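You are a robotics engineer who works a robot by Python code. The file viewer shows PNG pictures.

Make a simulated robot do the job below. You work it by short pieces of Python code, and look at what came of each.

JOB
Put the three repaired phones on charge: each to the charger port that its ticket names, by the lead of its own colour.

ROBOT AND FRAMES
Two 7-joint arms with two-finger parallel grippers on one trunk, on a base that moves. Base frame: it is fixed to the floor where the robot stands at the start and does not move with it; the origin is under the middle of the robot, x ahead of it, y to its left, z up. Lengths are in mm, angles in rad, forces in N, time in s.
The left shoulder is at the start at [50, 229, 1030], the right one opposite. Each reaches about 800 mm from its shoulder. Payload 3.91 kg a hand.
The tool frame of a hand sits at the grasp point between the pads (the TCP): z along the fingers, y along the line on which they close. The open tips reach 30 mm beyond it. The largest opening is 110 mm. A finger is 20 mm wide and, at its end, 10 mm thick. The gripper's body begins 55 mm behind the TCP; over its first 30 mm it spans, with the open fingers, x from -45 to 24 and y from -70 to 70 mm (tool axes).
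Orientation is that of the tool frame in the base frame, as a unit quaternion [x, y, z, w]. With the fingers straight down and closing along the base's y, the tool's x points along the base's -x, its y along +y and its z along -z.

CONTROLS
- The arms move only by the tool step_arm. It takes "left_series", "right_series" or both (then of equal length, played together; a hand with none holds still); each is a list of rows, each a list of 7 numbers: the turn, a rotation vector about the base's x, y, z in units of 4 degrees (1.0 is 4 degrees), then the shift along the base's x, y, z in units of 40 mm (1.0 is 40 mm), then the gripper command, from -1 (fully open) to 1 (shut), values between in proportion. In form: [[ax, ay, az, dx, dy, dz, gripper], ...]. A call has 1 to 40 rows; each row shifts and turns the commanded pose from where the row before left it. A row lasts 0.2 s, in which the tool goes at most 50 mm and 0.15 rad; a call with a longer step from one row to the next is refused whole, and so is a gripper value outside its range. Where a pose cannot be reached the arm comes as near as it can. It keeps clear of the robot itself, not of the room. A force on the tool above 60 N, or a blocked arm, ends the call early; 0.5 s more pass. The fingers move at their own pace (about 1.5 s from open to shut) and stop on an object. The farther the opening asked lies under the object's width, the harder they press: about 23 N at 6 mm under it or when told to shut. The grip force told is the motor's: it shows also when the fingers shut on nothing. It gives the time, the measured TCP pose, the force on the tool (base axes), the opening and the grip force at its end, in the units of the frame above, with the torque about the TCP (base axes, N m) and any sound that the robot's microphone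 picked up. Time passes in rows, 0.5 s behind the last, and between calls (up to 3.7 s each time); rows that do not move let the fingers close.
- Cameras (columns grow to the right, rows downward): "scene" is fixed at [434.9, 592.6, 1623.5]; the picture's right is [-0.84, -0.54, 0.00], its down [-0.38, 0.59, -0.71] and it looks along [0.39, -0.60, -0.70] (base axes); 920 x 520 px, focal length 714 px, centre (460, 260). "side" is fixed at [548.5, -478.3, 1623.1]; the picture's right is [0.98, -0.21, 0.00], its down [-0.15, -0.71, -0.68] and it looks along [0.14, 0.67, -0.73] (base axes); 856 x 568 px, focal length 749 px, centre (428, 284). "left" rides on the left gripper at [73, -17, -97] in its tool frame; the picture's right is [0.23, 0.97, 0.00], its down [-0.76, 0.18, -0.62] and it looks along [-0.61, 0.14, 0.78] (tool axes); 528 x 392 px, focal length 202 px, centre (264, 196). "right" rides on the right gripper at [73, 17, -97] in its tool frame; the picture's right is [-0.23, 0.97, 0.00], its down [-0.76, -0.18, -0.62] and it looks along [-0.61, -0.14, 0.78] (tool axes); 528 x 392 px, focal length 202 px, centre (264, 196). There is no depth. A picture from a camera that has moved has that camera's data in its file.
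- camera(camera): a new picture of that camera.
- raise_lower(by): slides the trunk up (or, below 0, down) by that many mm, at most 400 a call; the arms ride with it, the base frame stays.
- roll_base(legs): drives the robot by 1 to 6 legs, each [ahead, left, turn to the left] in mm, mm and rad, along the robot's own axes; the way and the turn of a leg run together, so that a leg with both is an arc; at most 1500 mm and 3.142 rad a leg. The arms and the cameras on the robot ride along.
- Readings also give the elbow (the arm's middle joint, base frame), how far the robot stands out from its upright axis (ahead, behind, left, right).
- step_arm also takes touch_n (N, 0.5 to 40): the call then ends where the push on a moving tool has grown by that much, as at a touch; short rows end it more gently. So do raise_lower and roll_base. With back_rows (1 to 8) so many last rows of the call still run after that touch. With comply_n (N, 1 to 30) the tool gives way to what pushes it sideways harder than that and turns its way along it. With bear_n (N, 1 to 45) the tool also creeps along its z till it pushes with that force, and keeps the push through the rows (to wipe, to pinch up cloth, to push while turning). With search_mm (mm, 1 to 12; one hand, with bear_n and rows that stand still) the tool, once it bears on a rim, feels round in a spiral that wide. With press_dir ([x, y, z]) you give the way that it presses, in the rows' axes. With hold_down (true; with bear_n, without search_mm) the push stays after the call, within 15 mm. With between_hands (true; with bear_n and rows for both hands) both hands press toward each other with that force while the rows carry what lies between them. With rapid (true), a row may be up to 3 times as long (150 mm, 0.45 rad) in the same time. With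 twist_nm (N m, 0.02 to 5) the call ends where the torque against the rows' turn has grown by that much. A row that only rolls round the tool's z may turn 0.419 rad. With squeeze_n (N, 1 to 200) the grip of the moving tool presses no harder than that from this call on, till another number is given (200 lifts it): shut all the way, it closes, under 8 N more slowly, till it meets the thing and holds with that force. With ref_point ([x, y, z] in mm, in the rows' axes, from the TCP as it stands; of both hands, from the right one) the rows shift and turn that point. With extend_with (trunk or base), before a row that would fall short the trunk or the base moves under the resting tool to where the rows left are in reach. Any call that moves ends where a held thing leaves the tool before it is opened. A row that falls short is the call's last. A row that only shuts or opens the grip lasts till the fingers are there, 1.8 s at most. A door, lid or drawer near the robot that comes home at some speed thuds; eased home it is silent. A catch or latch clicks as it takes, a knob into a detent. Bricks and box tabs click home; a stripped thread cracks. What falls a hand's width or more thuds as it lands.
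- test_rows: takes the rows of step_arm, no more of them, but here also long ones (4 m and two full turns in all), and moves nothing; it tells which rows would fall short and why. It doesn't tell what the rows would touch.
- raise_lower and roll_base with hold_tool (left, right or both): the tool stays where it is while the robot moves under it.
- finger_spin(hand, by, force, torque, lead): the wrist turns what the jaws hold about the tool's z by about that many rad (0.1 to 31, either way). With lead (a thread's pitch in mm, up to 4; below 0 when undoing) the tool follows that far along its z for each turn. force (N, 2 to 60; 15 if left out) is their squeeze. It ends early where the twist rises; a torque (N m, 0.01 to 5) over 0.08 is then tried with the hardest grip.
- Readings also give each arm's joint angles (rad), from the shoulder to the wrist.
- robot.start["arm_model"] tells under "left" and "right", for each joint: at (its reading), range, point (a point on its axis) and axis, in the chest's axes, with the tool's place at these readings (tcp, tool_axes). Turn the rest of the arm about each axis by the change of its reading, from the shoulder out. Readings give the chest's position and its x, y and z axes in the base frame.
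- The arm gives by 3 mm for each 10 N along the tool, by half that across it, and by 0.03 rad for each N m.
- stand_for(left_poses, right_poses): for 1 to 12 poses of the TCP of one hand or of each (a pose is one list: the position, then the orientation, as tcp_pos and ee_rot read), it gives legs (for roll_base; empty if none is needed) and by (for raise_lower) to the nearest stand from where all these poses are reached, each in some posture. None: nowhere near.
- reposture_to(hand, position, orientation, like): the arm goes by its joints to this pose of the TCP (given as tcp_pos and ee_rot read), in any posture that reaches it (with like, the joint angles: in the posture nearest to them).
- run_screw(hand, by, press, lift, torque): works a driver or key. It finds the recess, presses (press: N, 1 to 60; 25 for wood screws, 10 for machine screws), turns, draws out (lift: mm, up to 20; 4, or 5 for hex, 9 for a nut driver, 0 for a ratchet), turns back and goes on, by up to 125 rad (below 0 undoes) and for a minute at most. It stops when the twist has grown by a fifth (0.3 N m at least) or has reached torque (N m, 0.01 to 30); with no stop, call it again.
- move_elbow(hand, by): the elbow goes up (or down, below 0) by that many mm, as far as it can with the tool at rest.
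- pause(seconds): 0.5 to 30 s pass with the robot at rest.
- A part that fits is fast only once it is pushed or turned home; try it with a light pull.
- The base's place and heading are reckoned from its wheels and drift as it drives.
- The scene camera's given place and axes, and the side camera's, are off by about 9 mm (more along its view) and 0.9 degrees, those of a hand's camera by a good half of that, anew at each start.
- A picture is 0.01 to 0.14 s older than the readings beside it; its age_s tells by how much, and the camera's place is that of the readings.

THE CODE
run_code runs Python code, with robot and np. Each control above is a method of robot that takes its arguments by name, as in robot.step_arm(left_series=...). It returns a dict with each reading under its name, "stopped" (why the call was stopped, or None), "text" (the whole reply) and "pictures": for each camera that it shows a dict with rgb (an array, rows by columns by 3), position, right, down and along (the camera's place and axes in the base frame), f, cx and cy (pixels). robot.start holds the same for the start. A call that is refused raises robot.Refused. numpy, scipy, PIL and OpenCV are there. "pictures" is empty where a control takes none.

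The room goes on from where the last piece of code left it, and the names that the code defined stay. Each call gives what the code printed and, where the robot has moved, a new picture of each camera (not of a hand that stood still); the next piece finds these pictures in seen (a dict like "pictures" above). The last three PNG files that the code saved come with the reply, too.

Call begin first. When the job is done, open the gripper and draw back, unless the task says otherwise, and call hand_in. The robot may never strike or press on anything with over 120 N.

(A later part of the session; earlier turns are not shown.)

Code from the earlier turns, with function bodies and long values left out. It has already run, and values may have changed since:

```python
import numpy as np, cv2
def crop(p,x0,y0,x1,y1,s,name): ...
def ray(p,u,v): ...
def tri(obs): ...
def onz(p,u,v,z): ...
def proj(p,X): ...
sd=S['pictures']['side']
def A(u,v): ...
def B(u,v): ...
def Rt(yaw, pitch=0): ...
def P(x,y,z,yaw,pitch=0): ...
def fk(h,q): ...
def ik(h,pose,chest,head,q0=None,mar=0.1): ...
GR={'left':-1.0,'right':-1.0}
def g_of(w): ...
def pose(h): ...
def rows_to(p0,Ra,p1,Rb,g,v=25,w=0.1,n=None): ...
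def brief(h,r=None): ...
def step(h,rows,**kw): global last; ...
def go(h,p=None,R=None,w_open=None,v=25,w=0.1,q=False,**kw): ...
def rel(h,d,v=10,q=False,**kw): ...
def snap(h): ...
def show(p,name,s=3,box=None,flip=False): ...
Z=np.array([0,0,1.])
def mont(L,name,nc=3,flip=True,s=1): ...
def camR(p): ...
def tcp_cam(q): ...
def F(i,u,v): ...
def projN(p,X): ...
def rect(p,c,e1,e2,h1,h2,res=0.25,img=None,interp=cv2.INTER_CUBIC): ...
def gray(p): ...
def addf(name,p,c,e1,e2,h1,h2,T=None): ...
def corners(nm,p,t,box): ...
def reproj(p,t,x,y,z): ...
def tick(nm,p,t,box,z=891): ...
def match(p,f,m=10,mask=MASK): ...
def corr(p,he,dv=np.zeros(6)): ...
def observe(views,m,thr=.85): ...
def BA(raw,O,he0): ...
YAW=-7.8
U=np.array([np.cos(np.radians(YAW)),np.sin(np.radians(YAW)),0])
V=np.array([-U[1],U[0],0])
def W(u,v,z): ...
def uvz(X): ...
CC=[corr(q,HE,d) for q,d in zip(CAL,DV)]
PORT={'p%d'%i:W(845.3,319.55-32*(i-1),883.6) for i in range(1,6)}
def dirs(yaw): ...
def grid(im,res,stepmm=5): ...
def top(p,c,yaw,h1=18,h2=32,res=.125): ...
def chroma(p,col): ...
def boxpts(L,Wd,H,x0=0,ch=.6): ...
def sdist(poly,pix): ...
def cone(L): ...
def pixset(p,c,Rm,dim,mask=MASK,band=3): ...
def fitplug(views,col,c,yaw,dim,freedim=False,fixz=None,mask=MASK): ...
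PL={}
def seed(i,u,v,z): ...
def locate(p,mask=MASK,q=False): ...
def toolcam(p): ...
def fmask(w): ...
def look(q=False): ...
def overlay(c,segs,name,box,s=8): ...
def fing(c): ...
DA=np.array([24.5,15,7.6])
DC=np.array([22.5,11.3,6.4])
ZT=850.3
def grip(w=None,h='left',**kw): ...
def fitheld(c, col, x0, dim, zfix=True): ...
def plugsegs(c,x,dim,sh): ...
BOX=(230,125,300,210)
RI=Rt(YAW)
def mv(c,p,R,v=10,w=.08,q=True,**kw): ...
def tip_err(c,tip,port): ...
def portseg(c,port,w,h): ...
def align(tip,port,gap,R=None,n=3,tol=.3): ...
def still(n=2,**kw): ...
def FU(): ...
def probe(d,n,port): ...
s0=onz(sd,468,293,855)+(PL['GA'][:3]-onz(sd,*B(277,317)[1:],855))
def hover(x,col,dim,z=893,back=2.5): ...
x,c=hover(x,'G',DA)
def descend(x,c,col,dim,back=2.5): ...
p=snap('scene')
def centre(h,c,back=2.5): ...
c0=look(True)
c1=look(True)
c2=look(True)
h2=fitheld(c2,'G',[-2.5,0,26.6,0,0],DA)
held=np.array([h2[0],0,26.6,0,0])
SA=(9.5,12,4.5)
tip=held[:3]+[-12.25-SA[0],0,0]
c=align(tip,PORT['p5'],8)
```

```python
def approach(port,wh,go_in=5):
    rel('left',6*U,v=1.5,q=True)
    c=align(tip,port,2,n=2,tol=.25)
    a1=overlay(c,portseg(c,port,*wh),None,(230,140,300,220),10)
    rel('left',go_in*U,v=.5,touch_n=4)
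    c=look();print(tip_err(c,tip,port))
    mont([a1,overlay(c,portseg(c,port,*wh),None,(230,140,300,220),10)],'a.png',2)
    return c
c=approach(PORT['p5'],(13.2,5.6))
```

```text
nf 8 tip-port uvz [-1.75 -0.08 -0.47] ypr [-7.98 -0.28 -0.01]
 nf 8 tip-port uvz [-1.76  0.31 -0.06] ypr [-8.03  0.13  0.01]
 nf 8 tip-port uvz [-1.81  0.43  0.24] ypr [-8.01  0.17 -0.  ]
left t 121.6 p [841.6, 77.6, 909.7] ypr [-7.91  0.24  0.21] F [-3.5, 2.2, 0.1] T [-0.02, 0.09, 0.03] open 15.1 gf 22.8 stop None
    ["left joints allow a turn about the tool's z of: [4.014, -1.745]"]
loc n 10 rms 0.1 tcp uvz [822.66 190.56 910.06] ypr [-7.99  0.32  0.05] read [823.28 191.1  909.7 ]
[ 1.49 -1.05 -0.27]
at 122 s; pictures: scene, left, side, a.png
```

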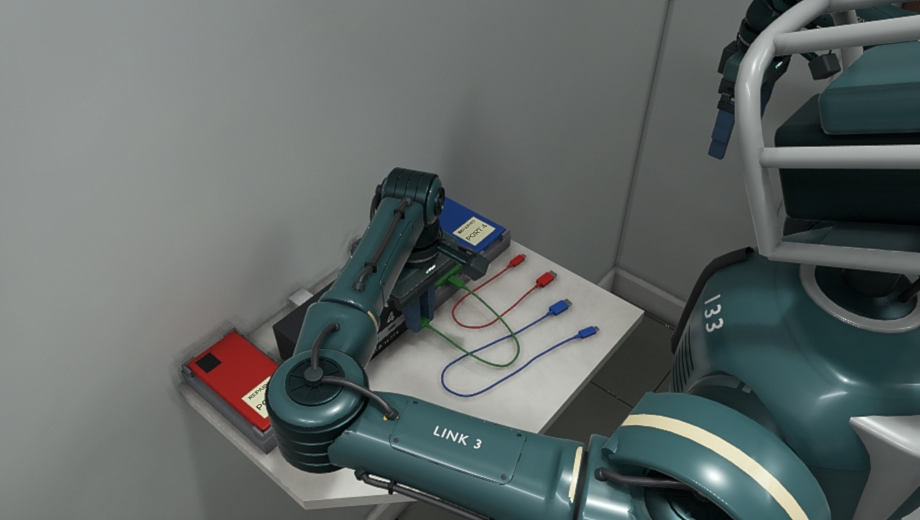

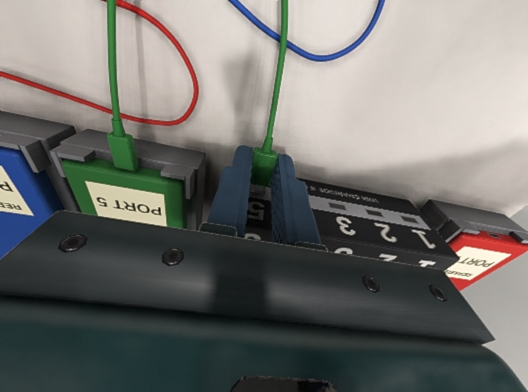

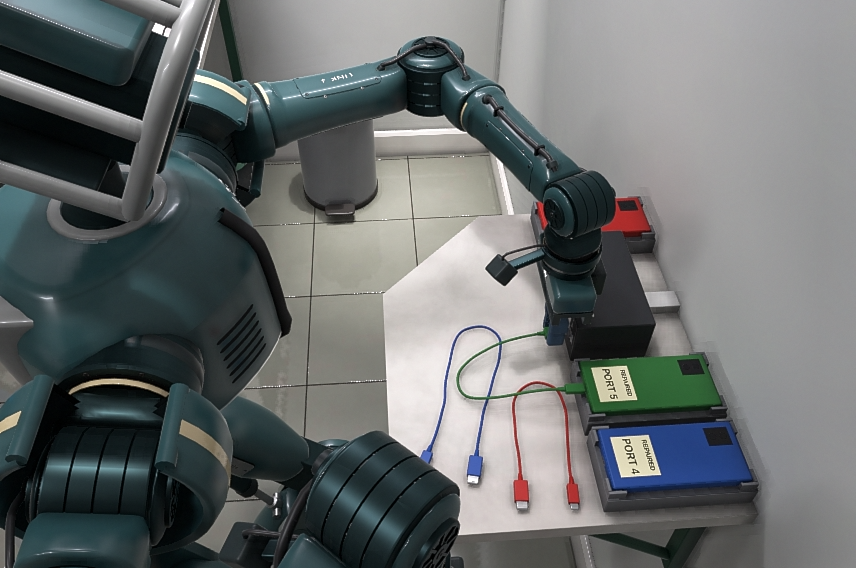

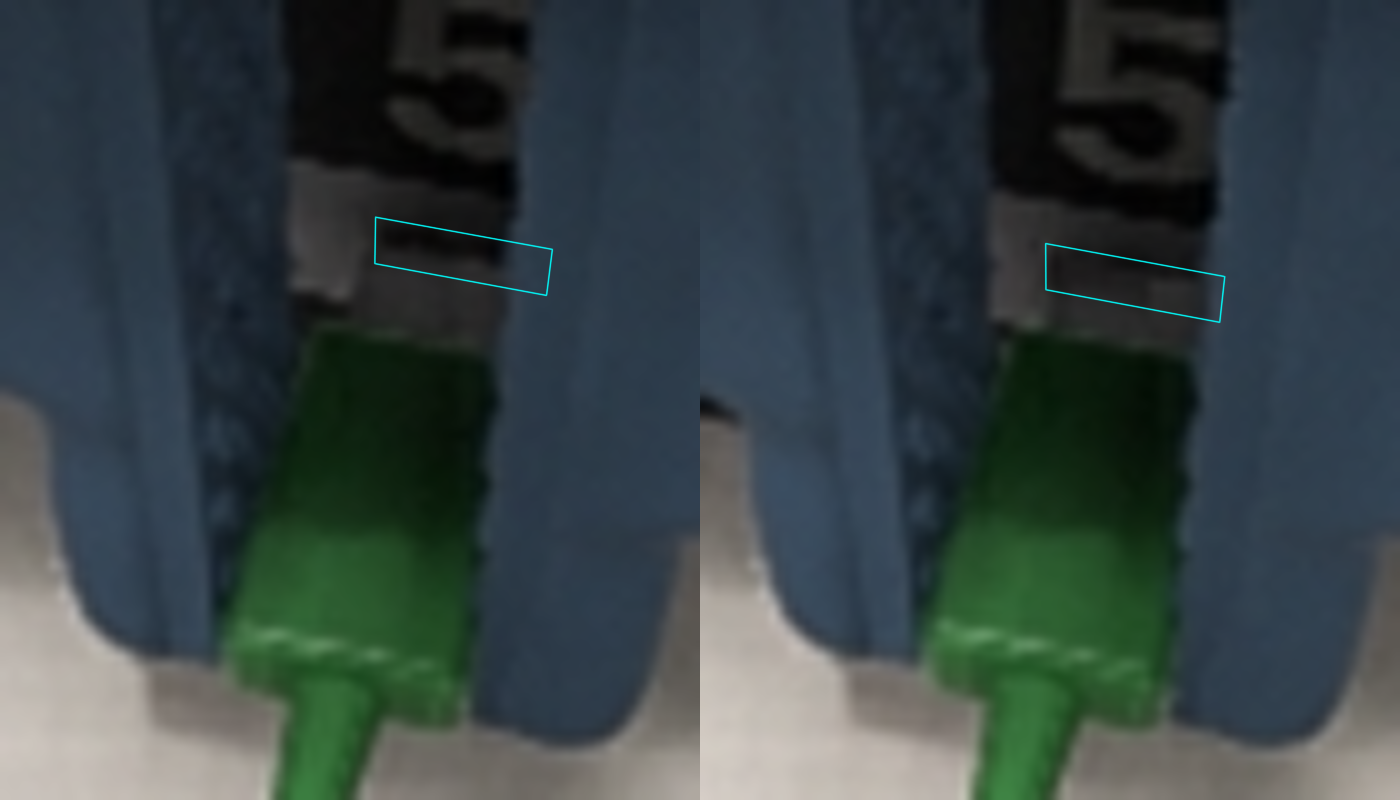

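```python
rel('left',-1.0*U+1.0*V,q=True);c=look(True);print(tip_err(c,tip,PORT['p5']),FU())
still(3,bear_n=12,search_mm=2.5,press_dir=U.tolist())
c=look();print(tip_err(c,tip,PORT['p5']))
overlay(c,portseg(c,PORT['p5'],13.2,5.6)+plugsegs(c,held,DA,SA)[:1],'a.png',(230,140,300,220),10);
```

```text
[ 1.75 -1.03 -0.26] [-1.53 -2.13 -0.6 ]
left t 125.5 p [850.4, 76.2, 911.6] ypr [-7.55  3.62  0.91] F [-4.4, 2.7, 1.8] T [0.04, 0.07, 0.01] open 15.1 gf 22.8 stop stopped in row 3 (left hand): it sank and bears again, or is held from two sides; the commanded pose is now the measured one
    ["left joints allow a turn about the tool's z of: [4.014, -1.92]", 'the left tool went since the first touch: [7.9, -1.3, 0.9]', 'heard: snap', 'stopped in row 3 (left hand): it sank and bears again, or is held from two sides; the commanded pose is now the measured one']
loc n 10 rms 0.13 tcp uvz [831.67 190.81 911.03] ypr [-7.6   3.61  0.86] read [832.19 190.91 911.6 ]
[ 8.92 -0.26 -0.64]
at 126 s; pictures: scene, left, side, a.png
```

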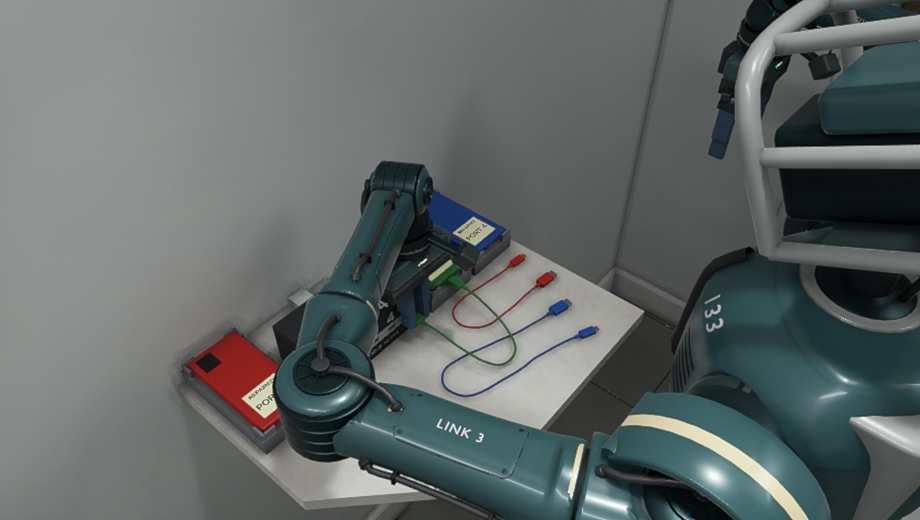

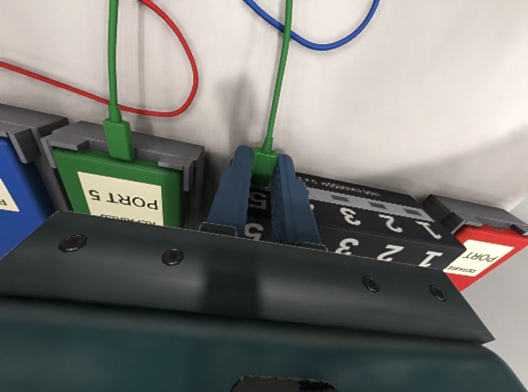

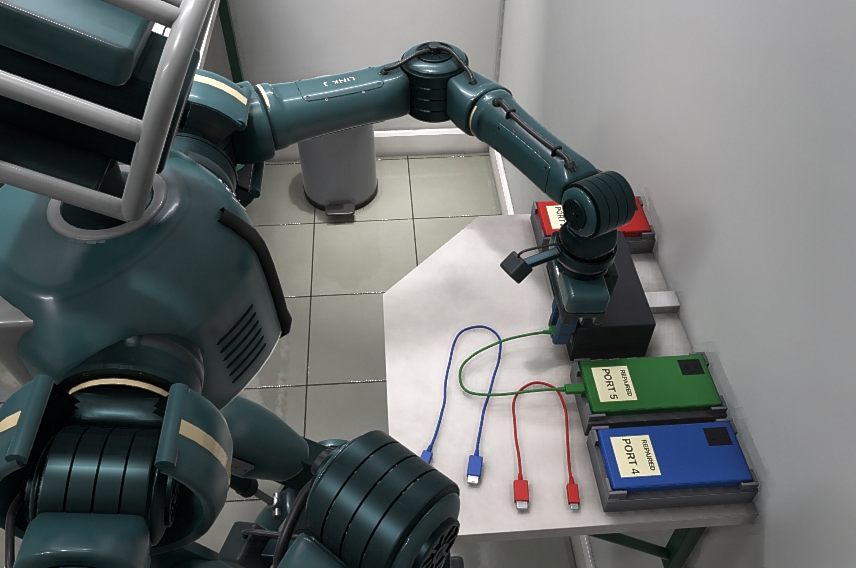

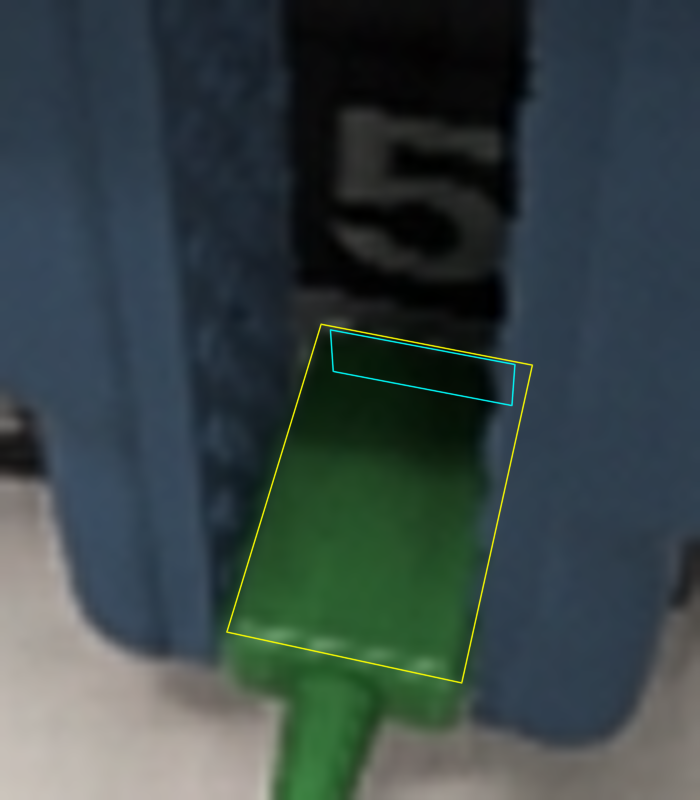

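```python
def finish(port,wopen):
    probe(0.8,2,port)
    probe(-0.8,9,port)
    for i in range(7):
        probe(0.9,1,port)
        if FU()[0]<-4: break
    probe(-0.8,1,port)
finish(PORT['p5'],22)
```

```text
d 0.8 F [-5.61  1.15  1.8 ] tip [ 8.92 -0.27 -0.64] [] None
 d 0.8 F [-3.51  2.04  2.2 ] tip [ 8.93 -0.27 -0.65] [] None
 d -0.8 F [-5.61  1.15  2.4 ] tip [ 8.92 -0.26 -0.65] [] None
 d -0.8 F [-0.55  0.33  2.3 ] tip [ 8.91 -0.25 -0.63] [] None
 d -0.8 F [ 2.4 -2.8  0.4] tip [ 8.93 -0.22 -0.63] [] None
 d 0.9 F [ 0.25 -0.37  0.9 ] tip [ 8.91 -0.2  -0.62] [] None
 d 0.9 F [-2.27  1.81  2.6 ] tip [ 8.89 -0.24 -0.65] [] None
 d 0.9 F [-4.81  2.67  2.8 ] tip [ 8.9  -0.19 -0.67] [] None
 d -0.8 F [-3.89  1.89  2.2 ] tip [ 8.9  -0.21 -0.67] [] None
at 134 s; pictures: scene, side
```

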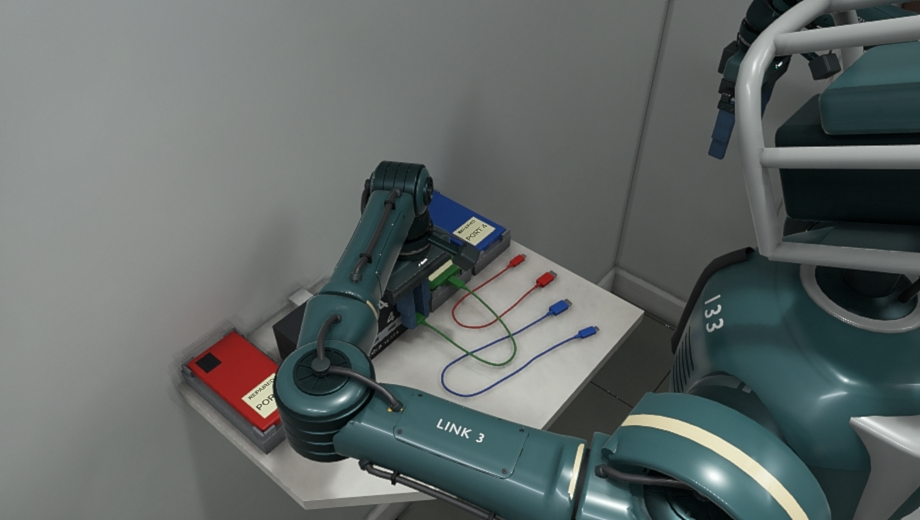

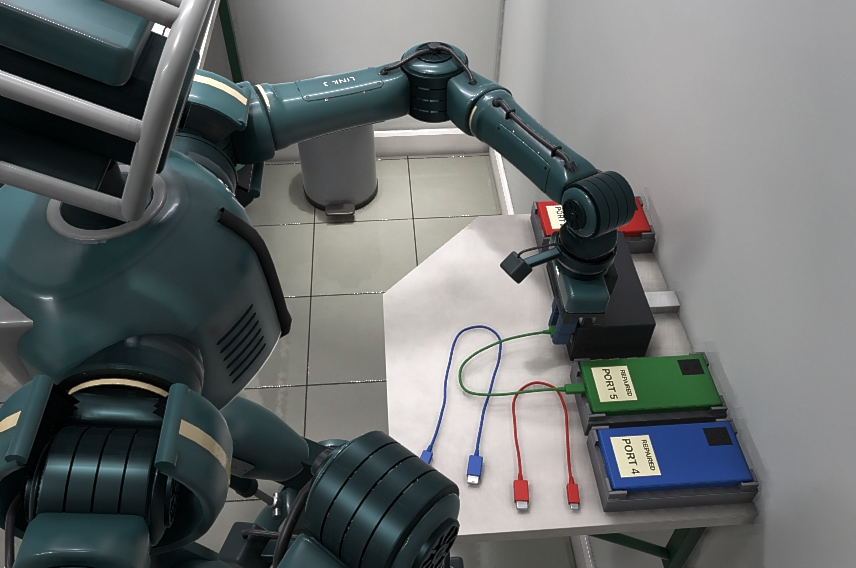

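```python
grip(23)
rel('left',15*Z-1*U,v=4,q=True);rel('left',35*Z-8*U,v=8,q=True)
go('left',W(810,170,955),Rt(YAW,10),w_open=90,q=True)
c=look()
mont([top(c,PORT['p5']+3.8*Z-8*U,YAW,30,35,.1),top(c,PORT['G']+3.2*Z-8*U,YAW,30,35,.1)],'a.png',2)
x=PL['RC'].copy();x[2]=ZT+3.2
print(uvz(x[:3]))
```

```text
left t 134.8 p [850.3, 76.3, 911.6] ypr [-7.55  3.39  0.93] F [0.4, 0.3, 0.0] T [0.01, -0.01, 0.01] open 23.0 gf 0.1 stop None
    ["left joints allow a turn about the tool's z of: [4.014, -1.92]"]
loc n 13 rms 0.1 tcp uvz [810.75 167.4  955.2 ] ypr [-7.78 -9.99 -0.09] read [811.05 167.62 954.9 ]
[810.96 -16.92 853.5 ]
at 138 s; pictures: scene, left, side, a.png
```

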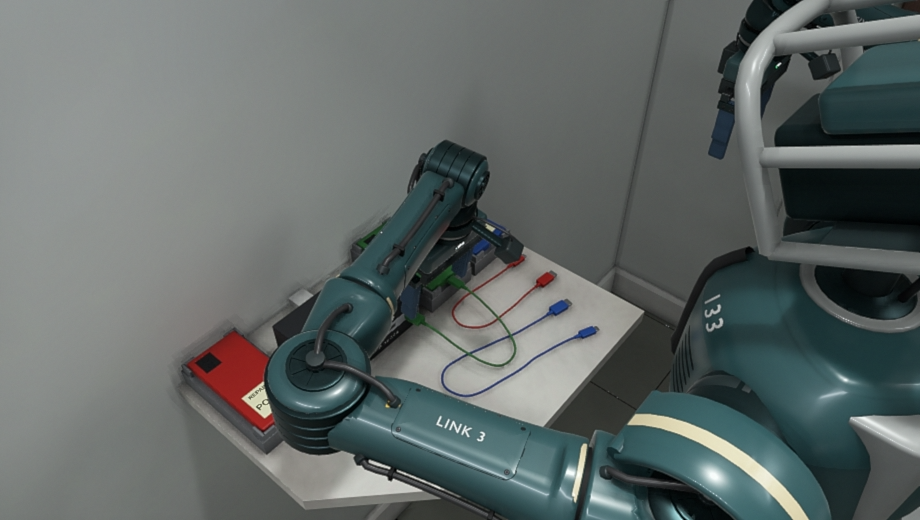

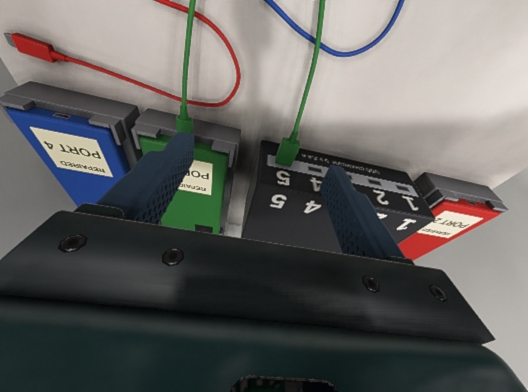

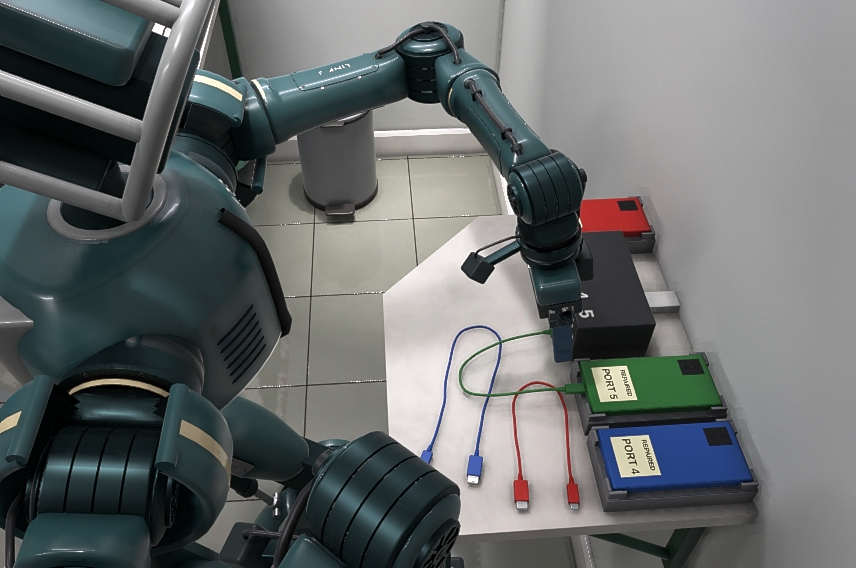

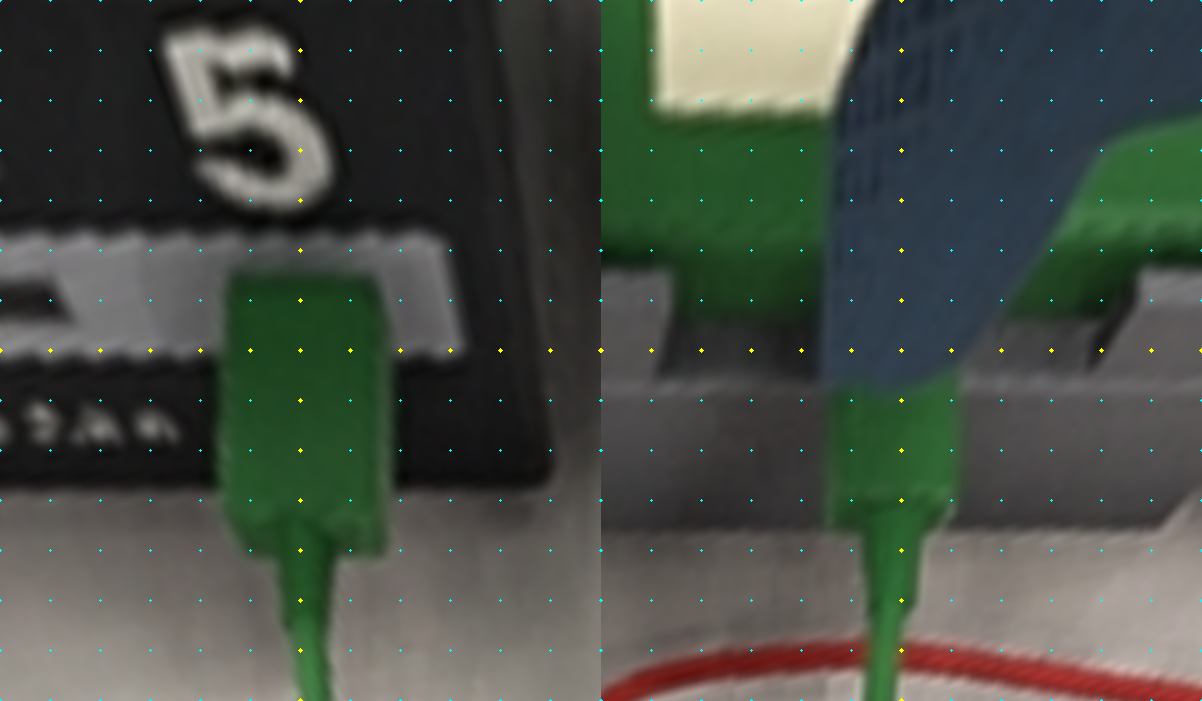

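```python
def plan(p,c,h1,h2,res=.2): return grid(rect(p,c,-V,-U,h1,h2,res),res)
mont([plan(CC[i],W(835,-15,z),35,35) for z in (879.5,890) for i in (17,18,8,9)],'a.png',4)
def test(ps):
    p0,Ra=pose('left');rows=[]
    for p1,Rb in ps:
        rows+=rows_to(p0,Ra,p1,Rb,GR['left'],100,.4);p0,Ra=np.array(p1,float),Rb
    print(len(rows),robot.test_rows(left_series=[[float(v) for v in r] for r in rows])['text'])
test([(W(811,-15,950),Rt(-103.5)),(W(811,-15,880),Rt(-103.5)),(W(780,-15,1200),Rt(-103.5)),(W(780,330,1200),Rt(YAW)),(W(800,405,910),Rt(YAW))])
```

```text
19 left hand would fall short: row 10 (row 10: the arm would meet the robot's body; short by 18.0 mm and 0.0 rad; another posture of the arm reaches the last pose; with extend_with the robot looks for a place from which the rows are in reach)
at 138 s; pictures: scene, side, a.png
```

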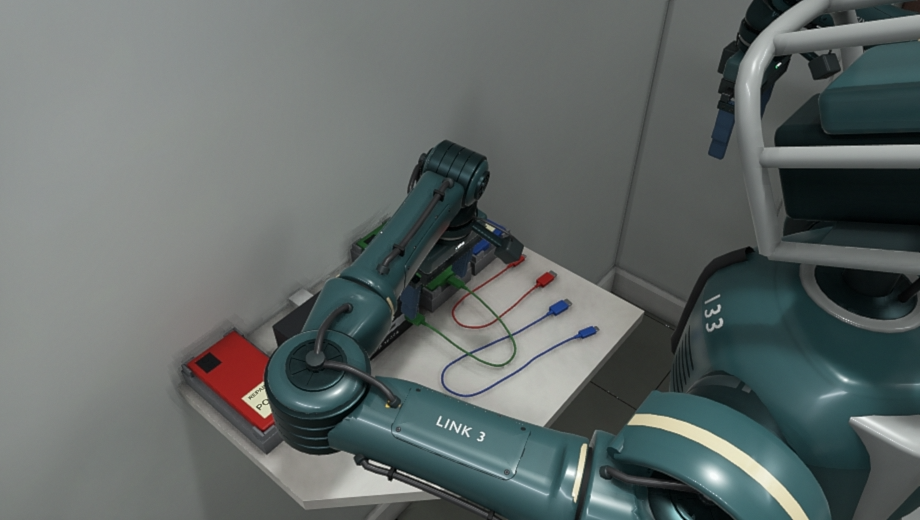

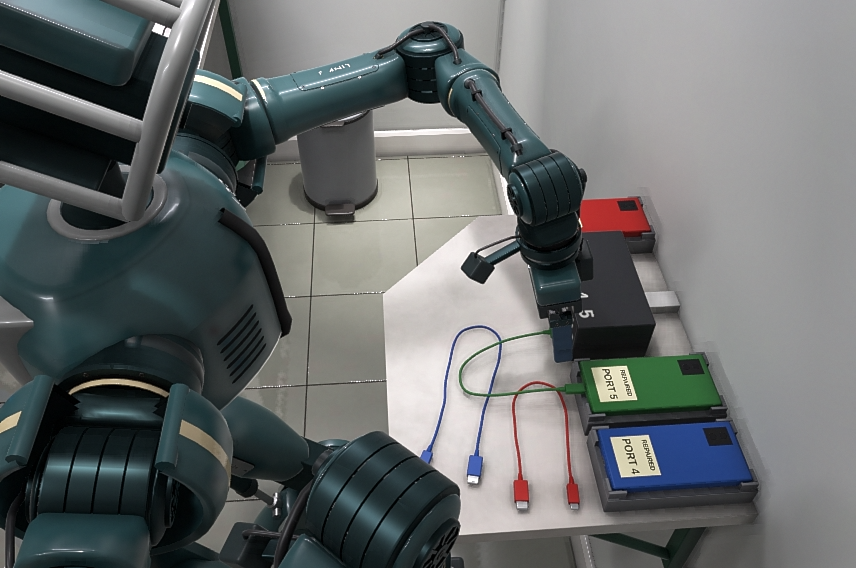

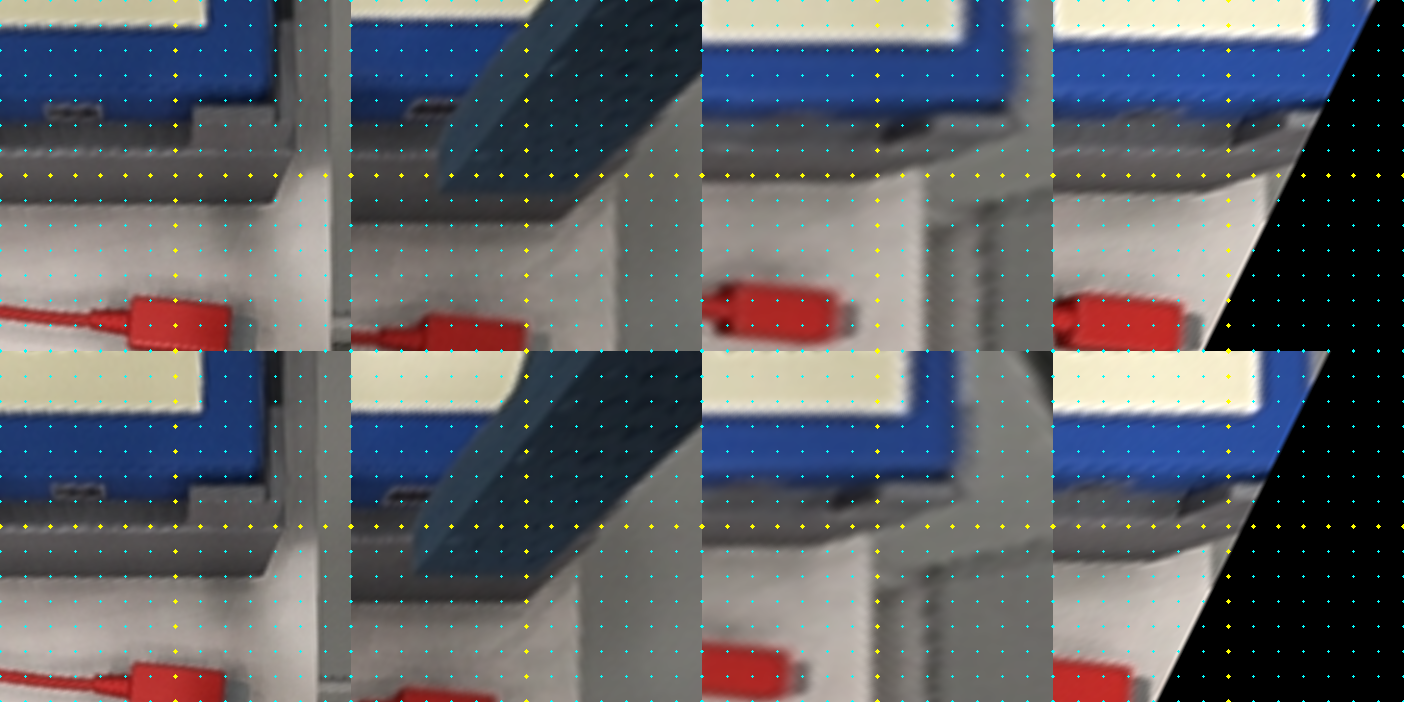

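```python
go('left',W(805,-12,960),Rt(x[3]),w_open=20,q=True)
c=look();x=fitplug([c],'R',x[:3],x[3],DC,fixz=x[2],mask=None)
xx=x.copy();xx[:3]-=1.0*U
_,c=hover(xx,'R',DC,z=926)
x=_
overlay(c,fing(c),'a.png',(190,80,340,230),7);brief('left')
```

```text
loc n 6 rms 0.13 tcp uvz [805.13 -10.74 959.83] ypr [-103.5    -0.03   -0.21] read [804.  -13.  959.9]
R 1 views [ 801.2  -126.94  853.5  -103.74   22.5    11.3     6.4 ] rms 0.086 bottom 850.3
loc n 5 rms 0.08 tcp uvz [809.48 -14.07 925.96] ypr [-103.39    0.05    0.01] read [809.13 -15.03 926.1 ]
R 1 views [ 800.92 -126.8   853.5  -103.8    22.5    11.3     6.4 ] rms 0.097 bottom 850.3
plug in tool [-2.79  1.49 72.46]
left t 143.3 p [799.6, -124.7, 926.1] ypr [-103.4     0.14   -0.18] F [-0.7, 0.4, 0.3] T [0.0, -0.01, 0.02] open 20.5 gf 0.1 stop None
    ["left joints allow a turn about the tool's z of: [2.443, -3.316]"]
at 143 s; pictures: scene, left, side, a.png
```

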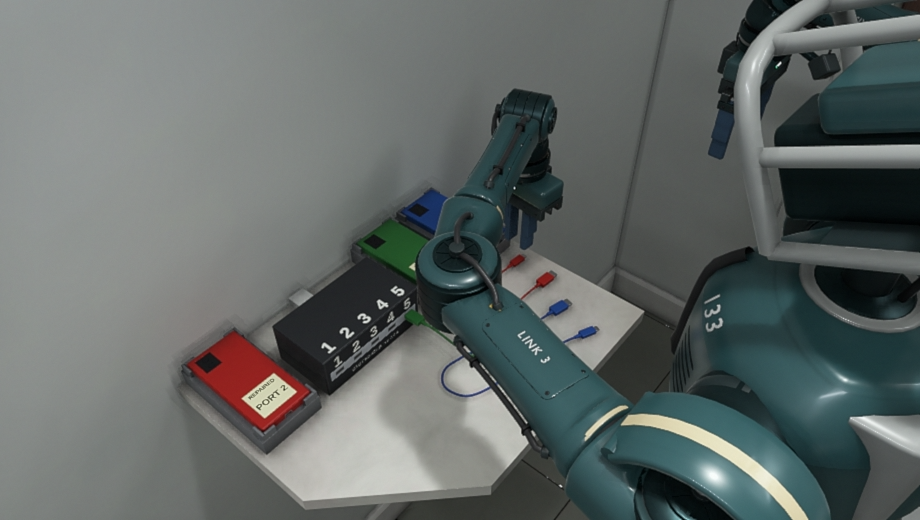

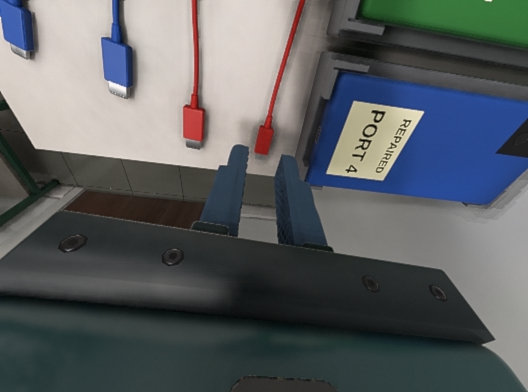

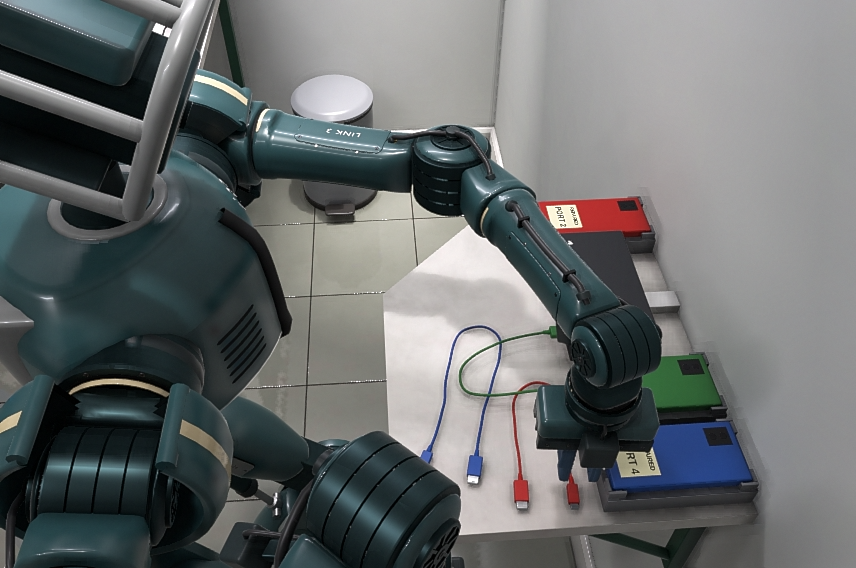

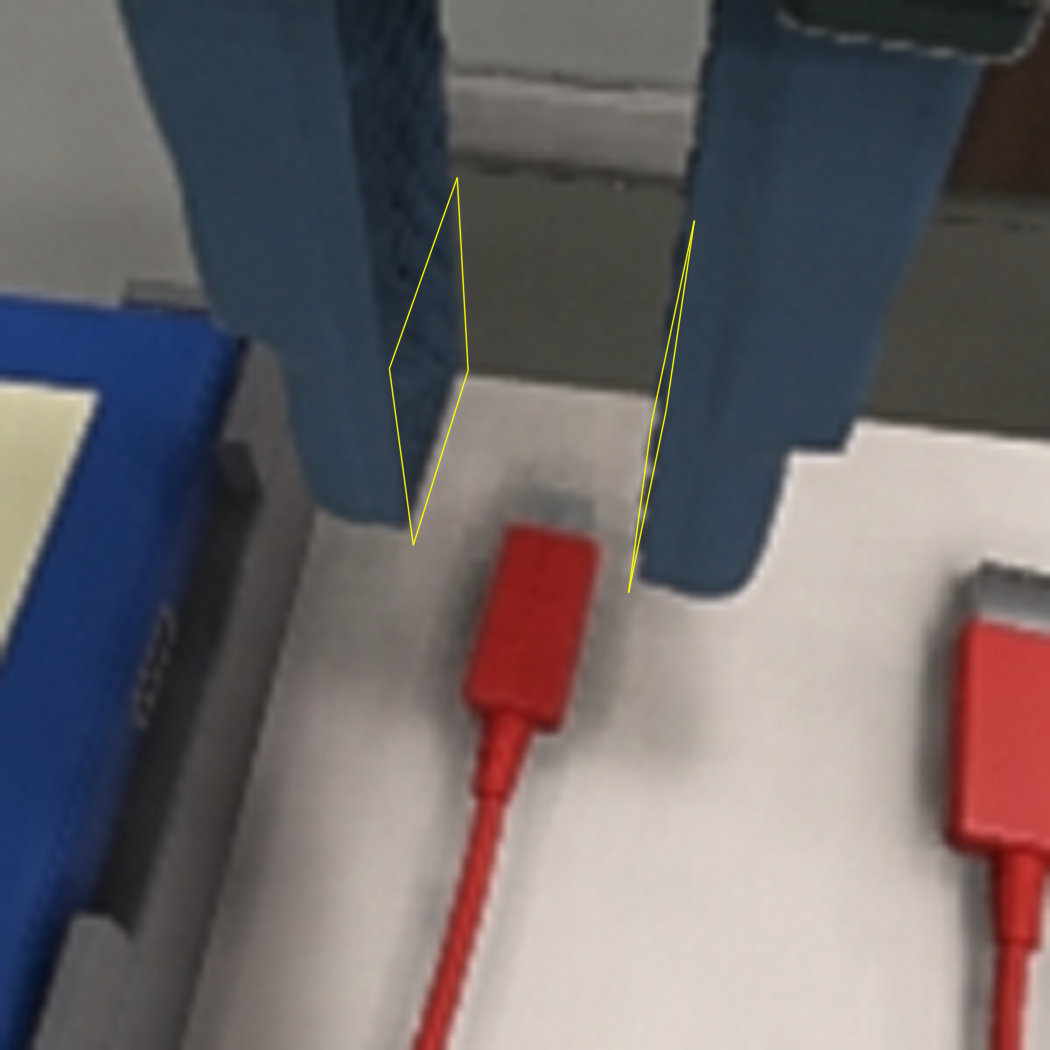

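```python
r=rel('left',-33*Z,v=3,touch_n=3,q=True)
c=look();x=fitplug([c],'R',x[:3],x[3],DC,fixz=x[2],mask=None);print(c['R'].inv().apply(x[:3]-c['tcp']))
if not r['stopped']:
    xx=x.copy();xx[:3]-=0.5*U
    held,c=descend(xx,c,'R',DC)
    mont([overlay(c,[],None,BOX,10),overlay(c,plugsegs(c,held,DC,(6.5,8.3,2.6)),None,BOX,10)],'a.png',2)
```

```text
loc n 5 rms 0.09 tcp uvz [809.55 -14.08 893.8 ] ypr [-103.84    0.35    0.3 ] read [809.51 -14.87 893.8 ]
R 1 views [ 800.78 -126.82  853.5  -103.84   22.5    11.3     6.4 ] rms 0.11 bottom 850.3
[-3.01  1.12 40.29]
left t 149.7 p [801.2, -126.2, 879.8] ypr [-103.81    0.      0.  ] F [-0.7, 0.3, 0.5] T [0.0, 0.01, 0.02] open 20.5 gf 0.0 stop stopped in row 11 (left hand): the force on the tool changed by as much as was asked; the commanded pose now lies on the row's line, as far along as the tool got
    ["left joints allow a turn about the tool's z of: [2.443, -3.491]", "stopped in row 11 (left hand): the force on the tool changed by as much as was asked; the commanded pose now lies on the row's line, as far along as the tool got"]
loc n 3 rms 0.04 tcp uvz [810.68 -14.28 880.35] ypr [-103.77    0.01   -0.04] read [810.91 -16.3  879.8 ]
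held [-2.85  0.2  27.2  -0.   -0.06]
at 150 s; pictures: scene, left, side, a.png
```

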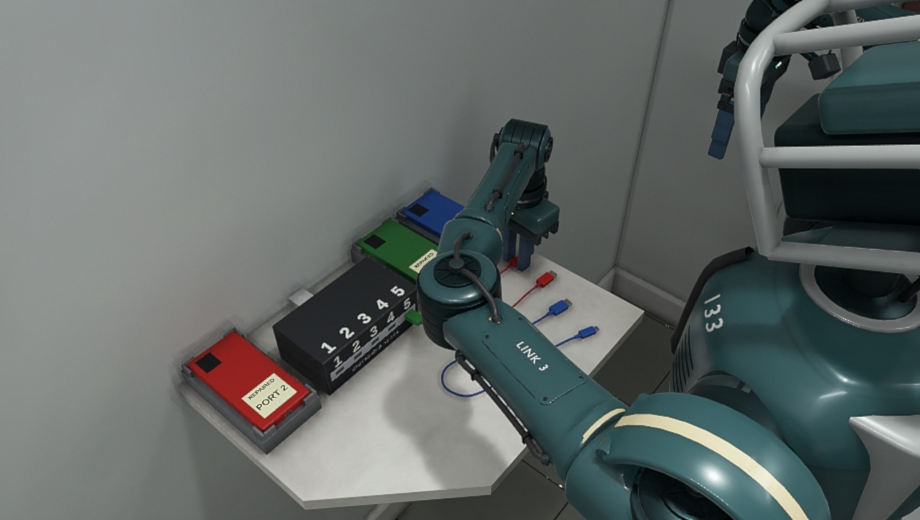

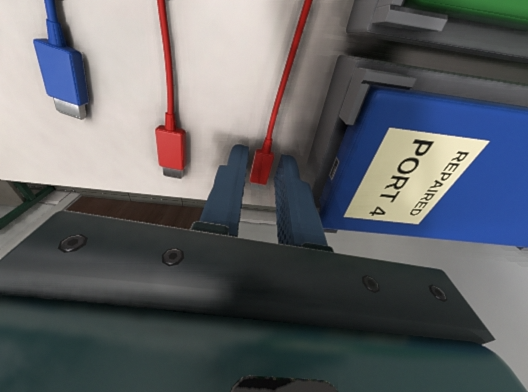

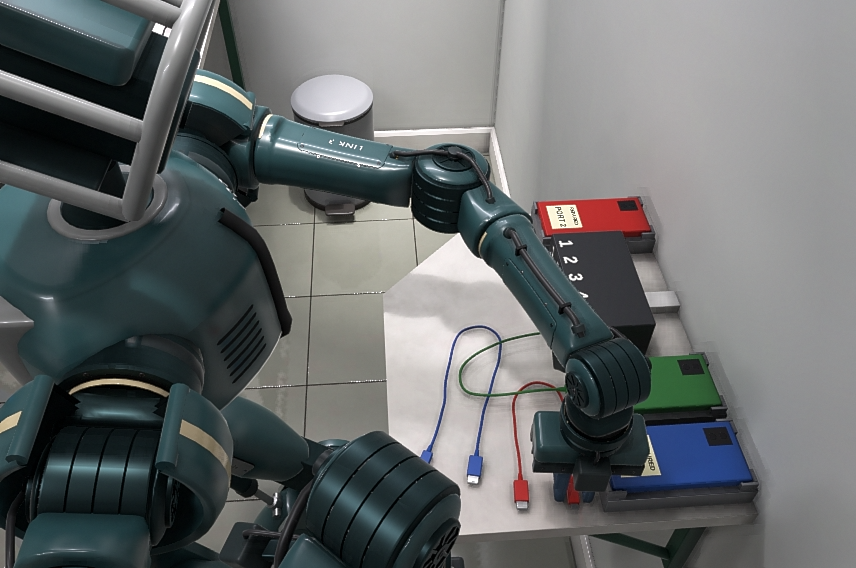

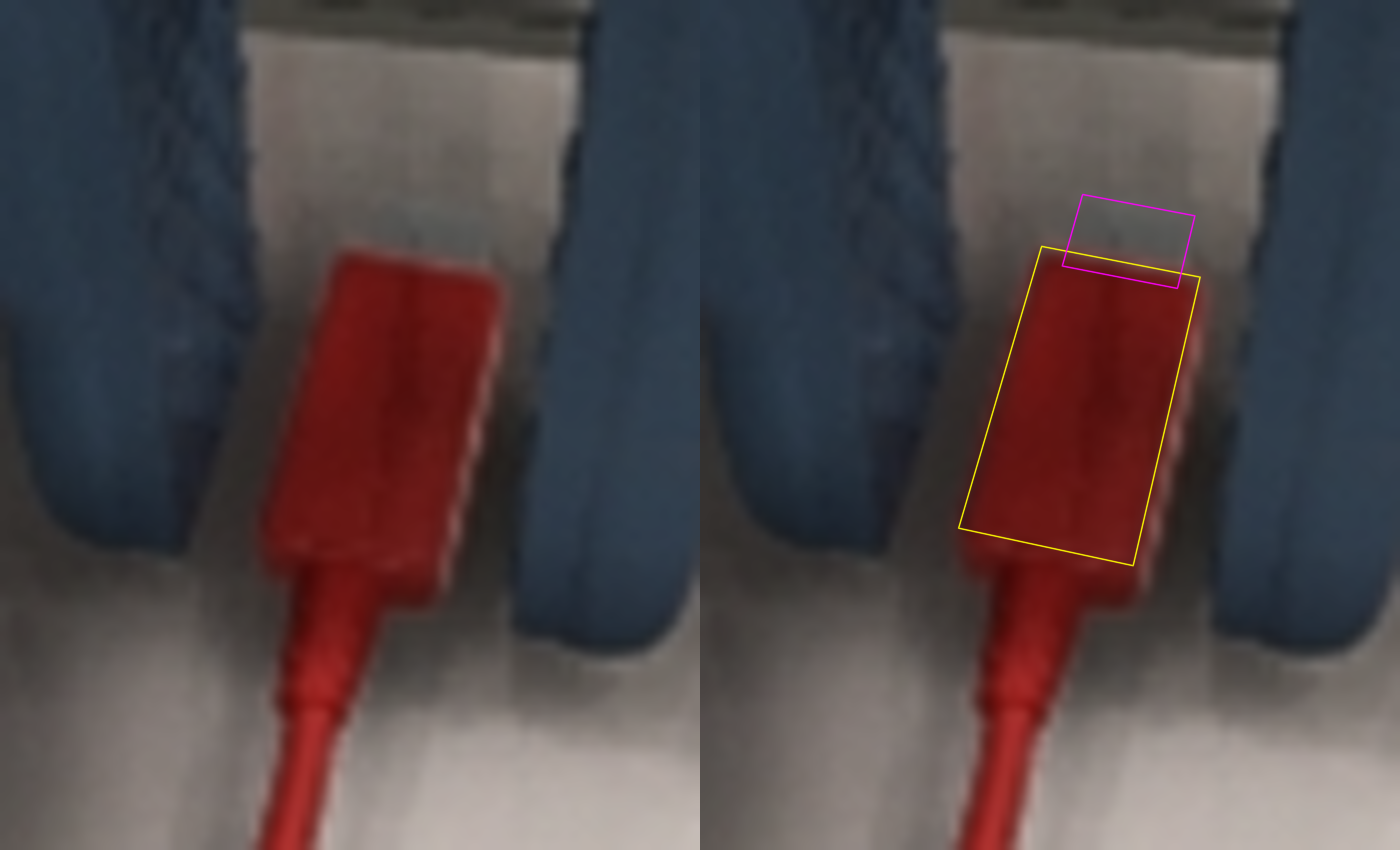

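```python
grip();c1=look(True)
heldR=np.array([-2.9,0,27.2,0,0])
rel('left',6*Z-3*U,v=3,q=True)
rel('left',-40*V+14*Z-5*U,v=5)
c2=look()
mont([overlay(c1,[],None,BOX,8),overlay(c2,plugsegs(c2,heldR,DC,(6.5,8.3,2.6)),None,BOX,8)],'a.png',2)
```

```text
left t 150.8 p [801.2, -126.2, 879.8] ypr [-103.81    0.      0.  ] F [0.3, -0.4, -0.7] T [0.02, 0.01, 0.0] open 11.4 gf 22.8 stop None
    ["left joints allow a turn about the tool's z of: [2.443, -3.491]"]
left t 153.9 p [786.2, -164.5, 901.6] ypr [-103.97    0.      0.  ] F [0.6, 0.4, 0.6] T [-0.03, 0.0, 0.0] open 11.4 gf 23.0 stop None
    ["left joints allow a turn about the tool's z of: [2.443, -3.491]"]
loc n 2 rms 0.05 tcp uvz [801.03 -54.5  901.8 ] ypr [-103.92   -0.04   -0.18] read [801.25 -56.28 901.6 ]
at 154 s; pictures: scene, left, side, a.png
```

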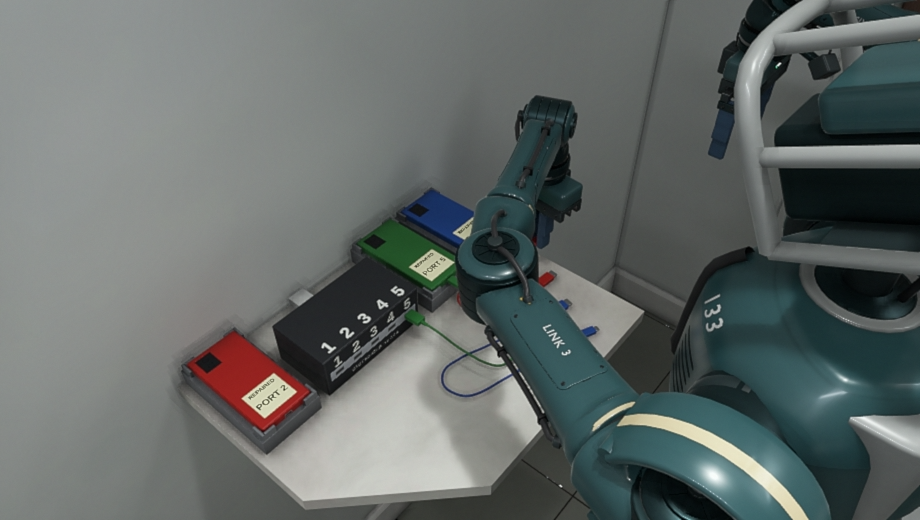

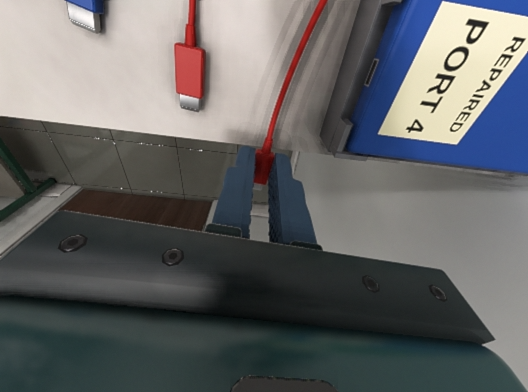

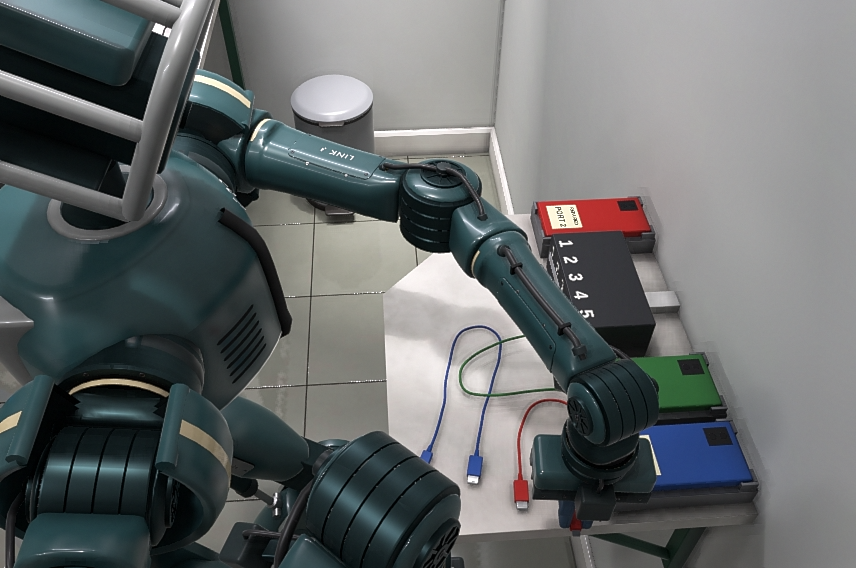

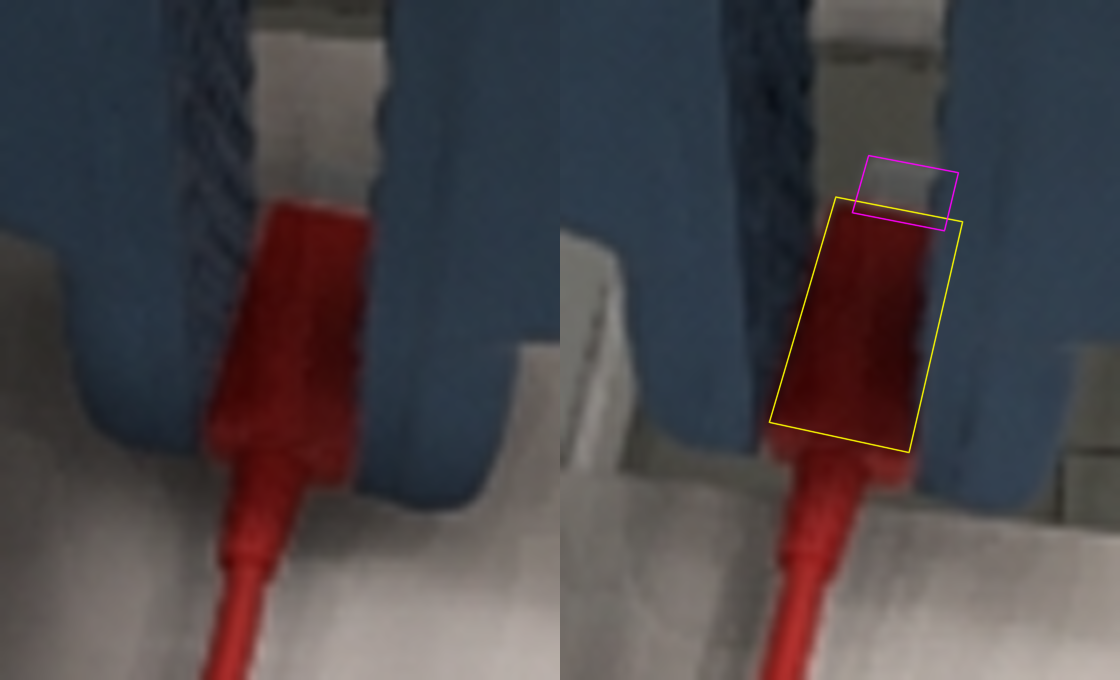

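```python
rel('left',-8*V+100*Z-15*U,v=8)
show(snap('side'),'a.png',3,(380,280,780,568))
```

```text
left t 156.9 p [771.4, -168.6, 1001.9] ypr [-103.97   -0.02   -0.16] F [0.2, -0.5, -0.2] T [0.0, 0.0, 0.0] open 11.4 gf 22.9 stop None
    ["left joints allow a turn about the tool's z of: [2.443, -3.316]"]
at 158 s; pictures: scene, left, side, a.png
```

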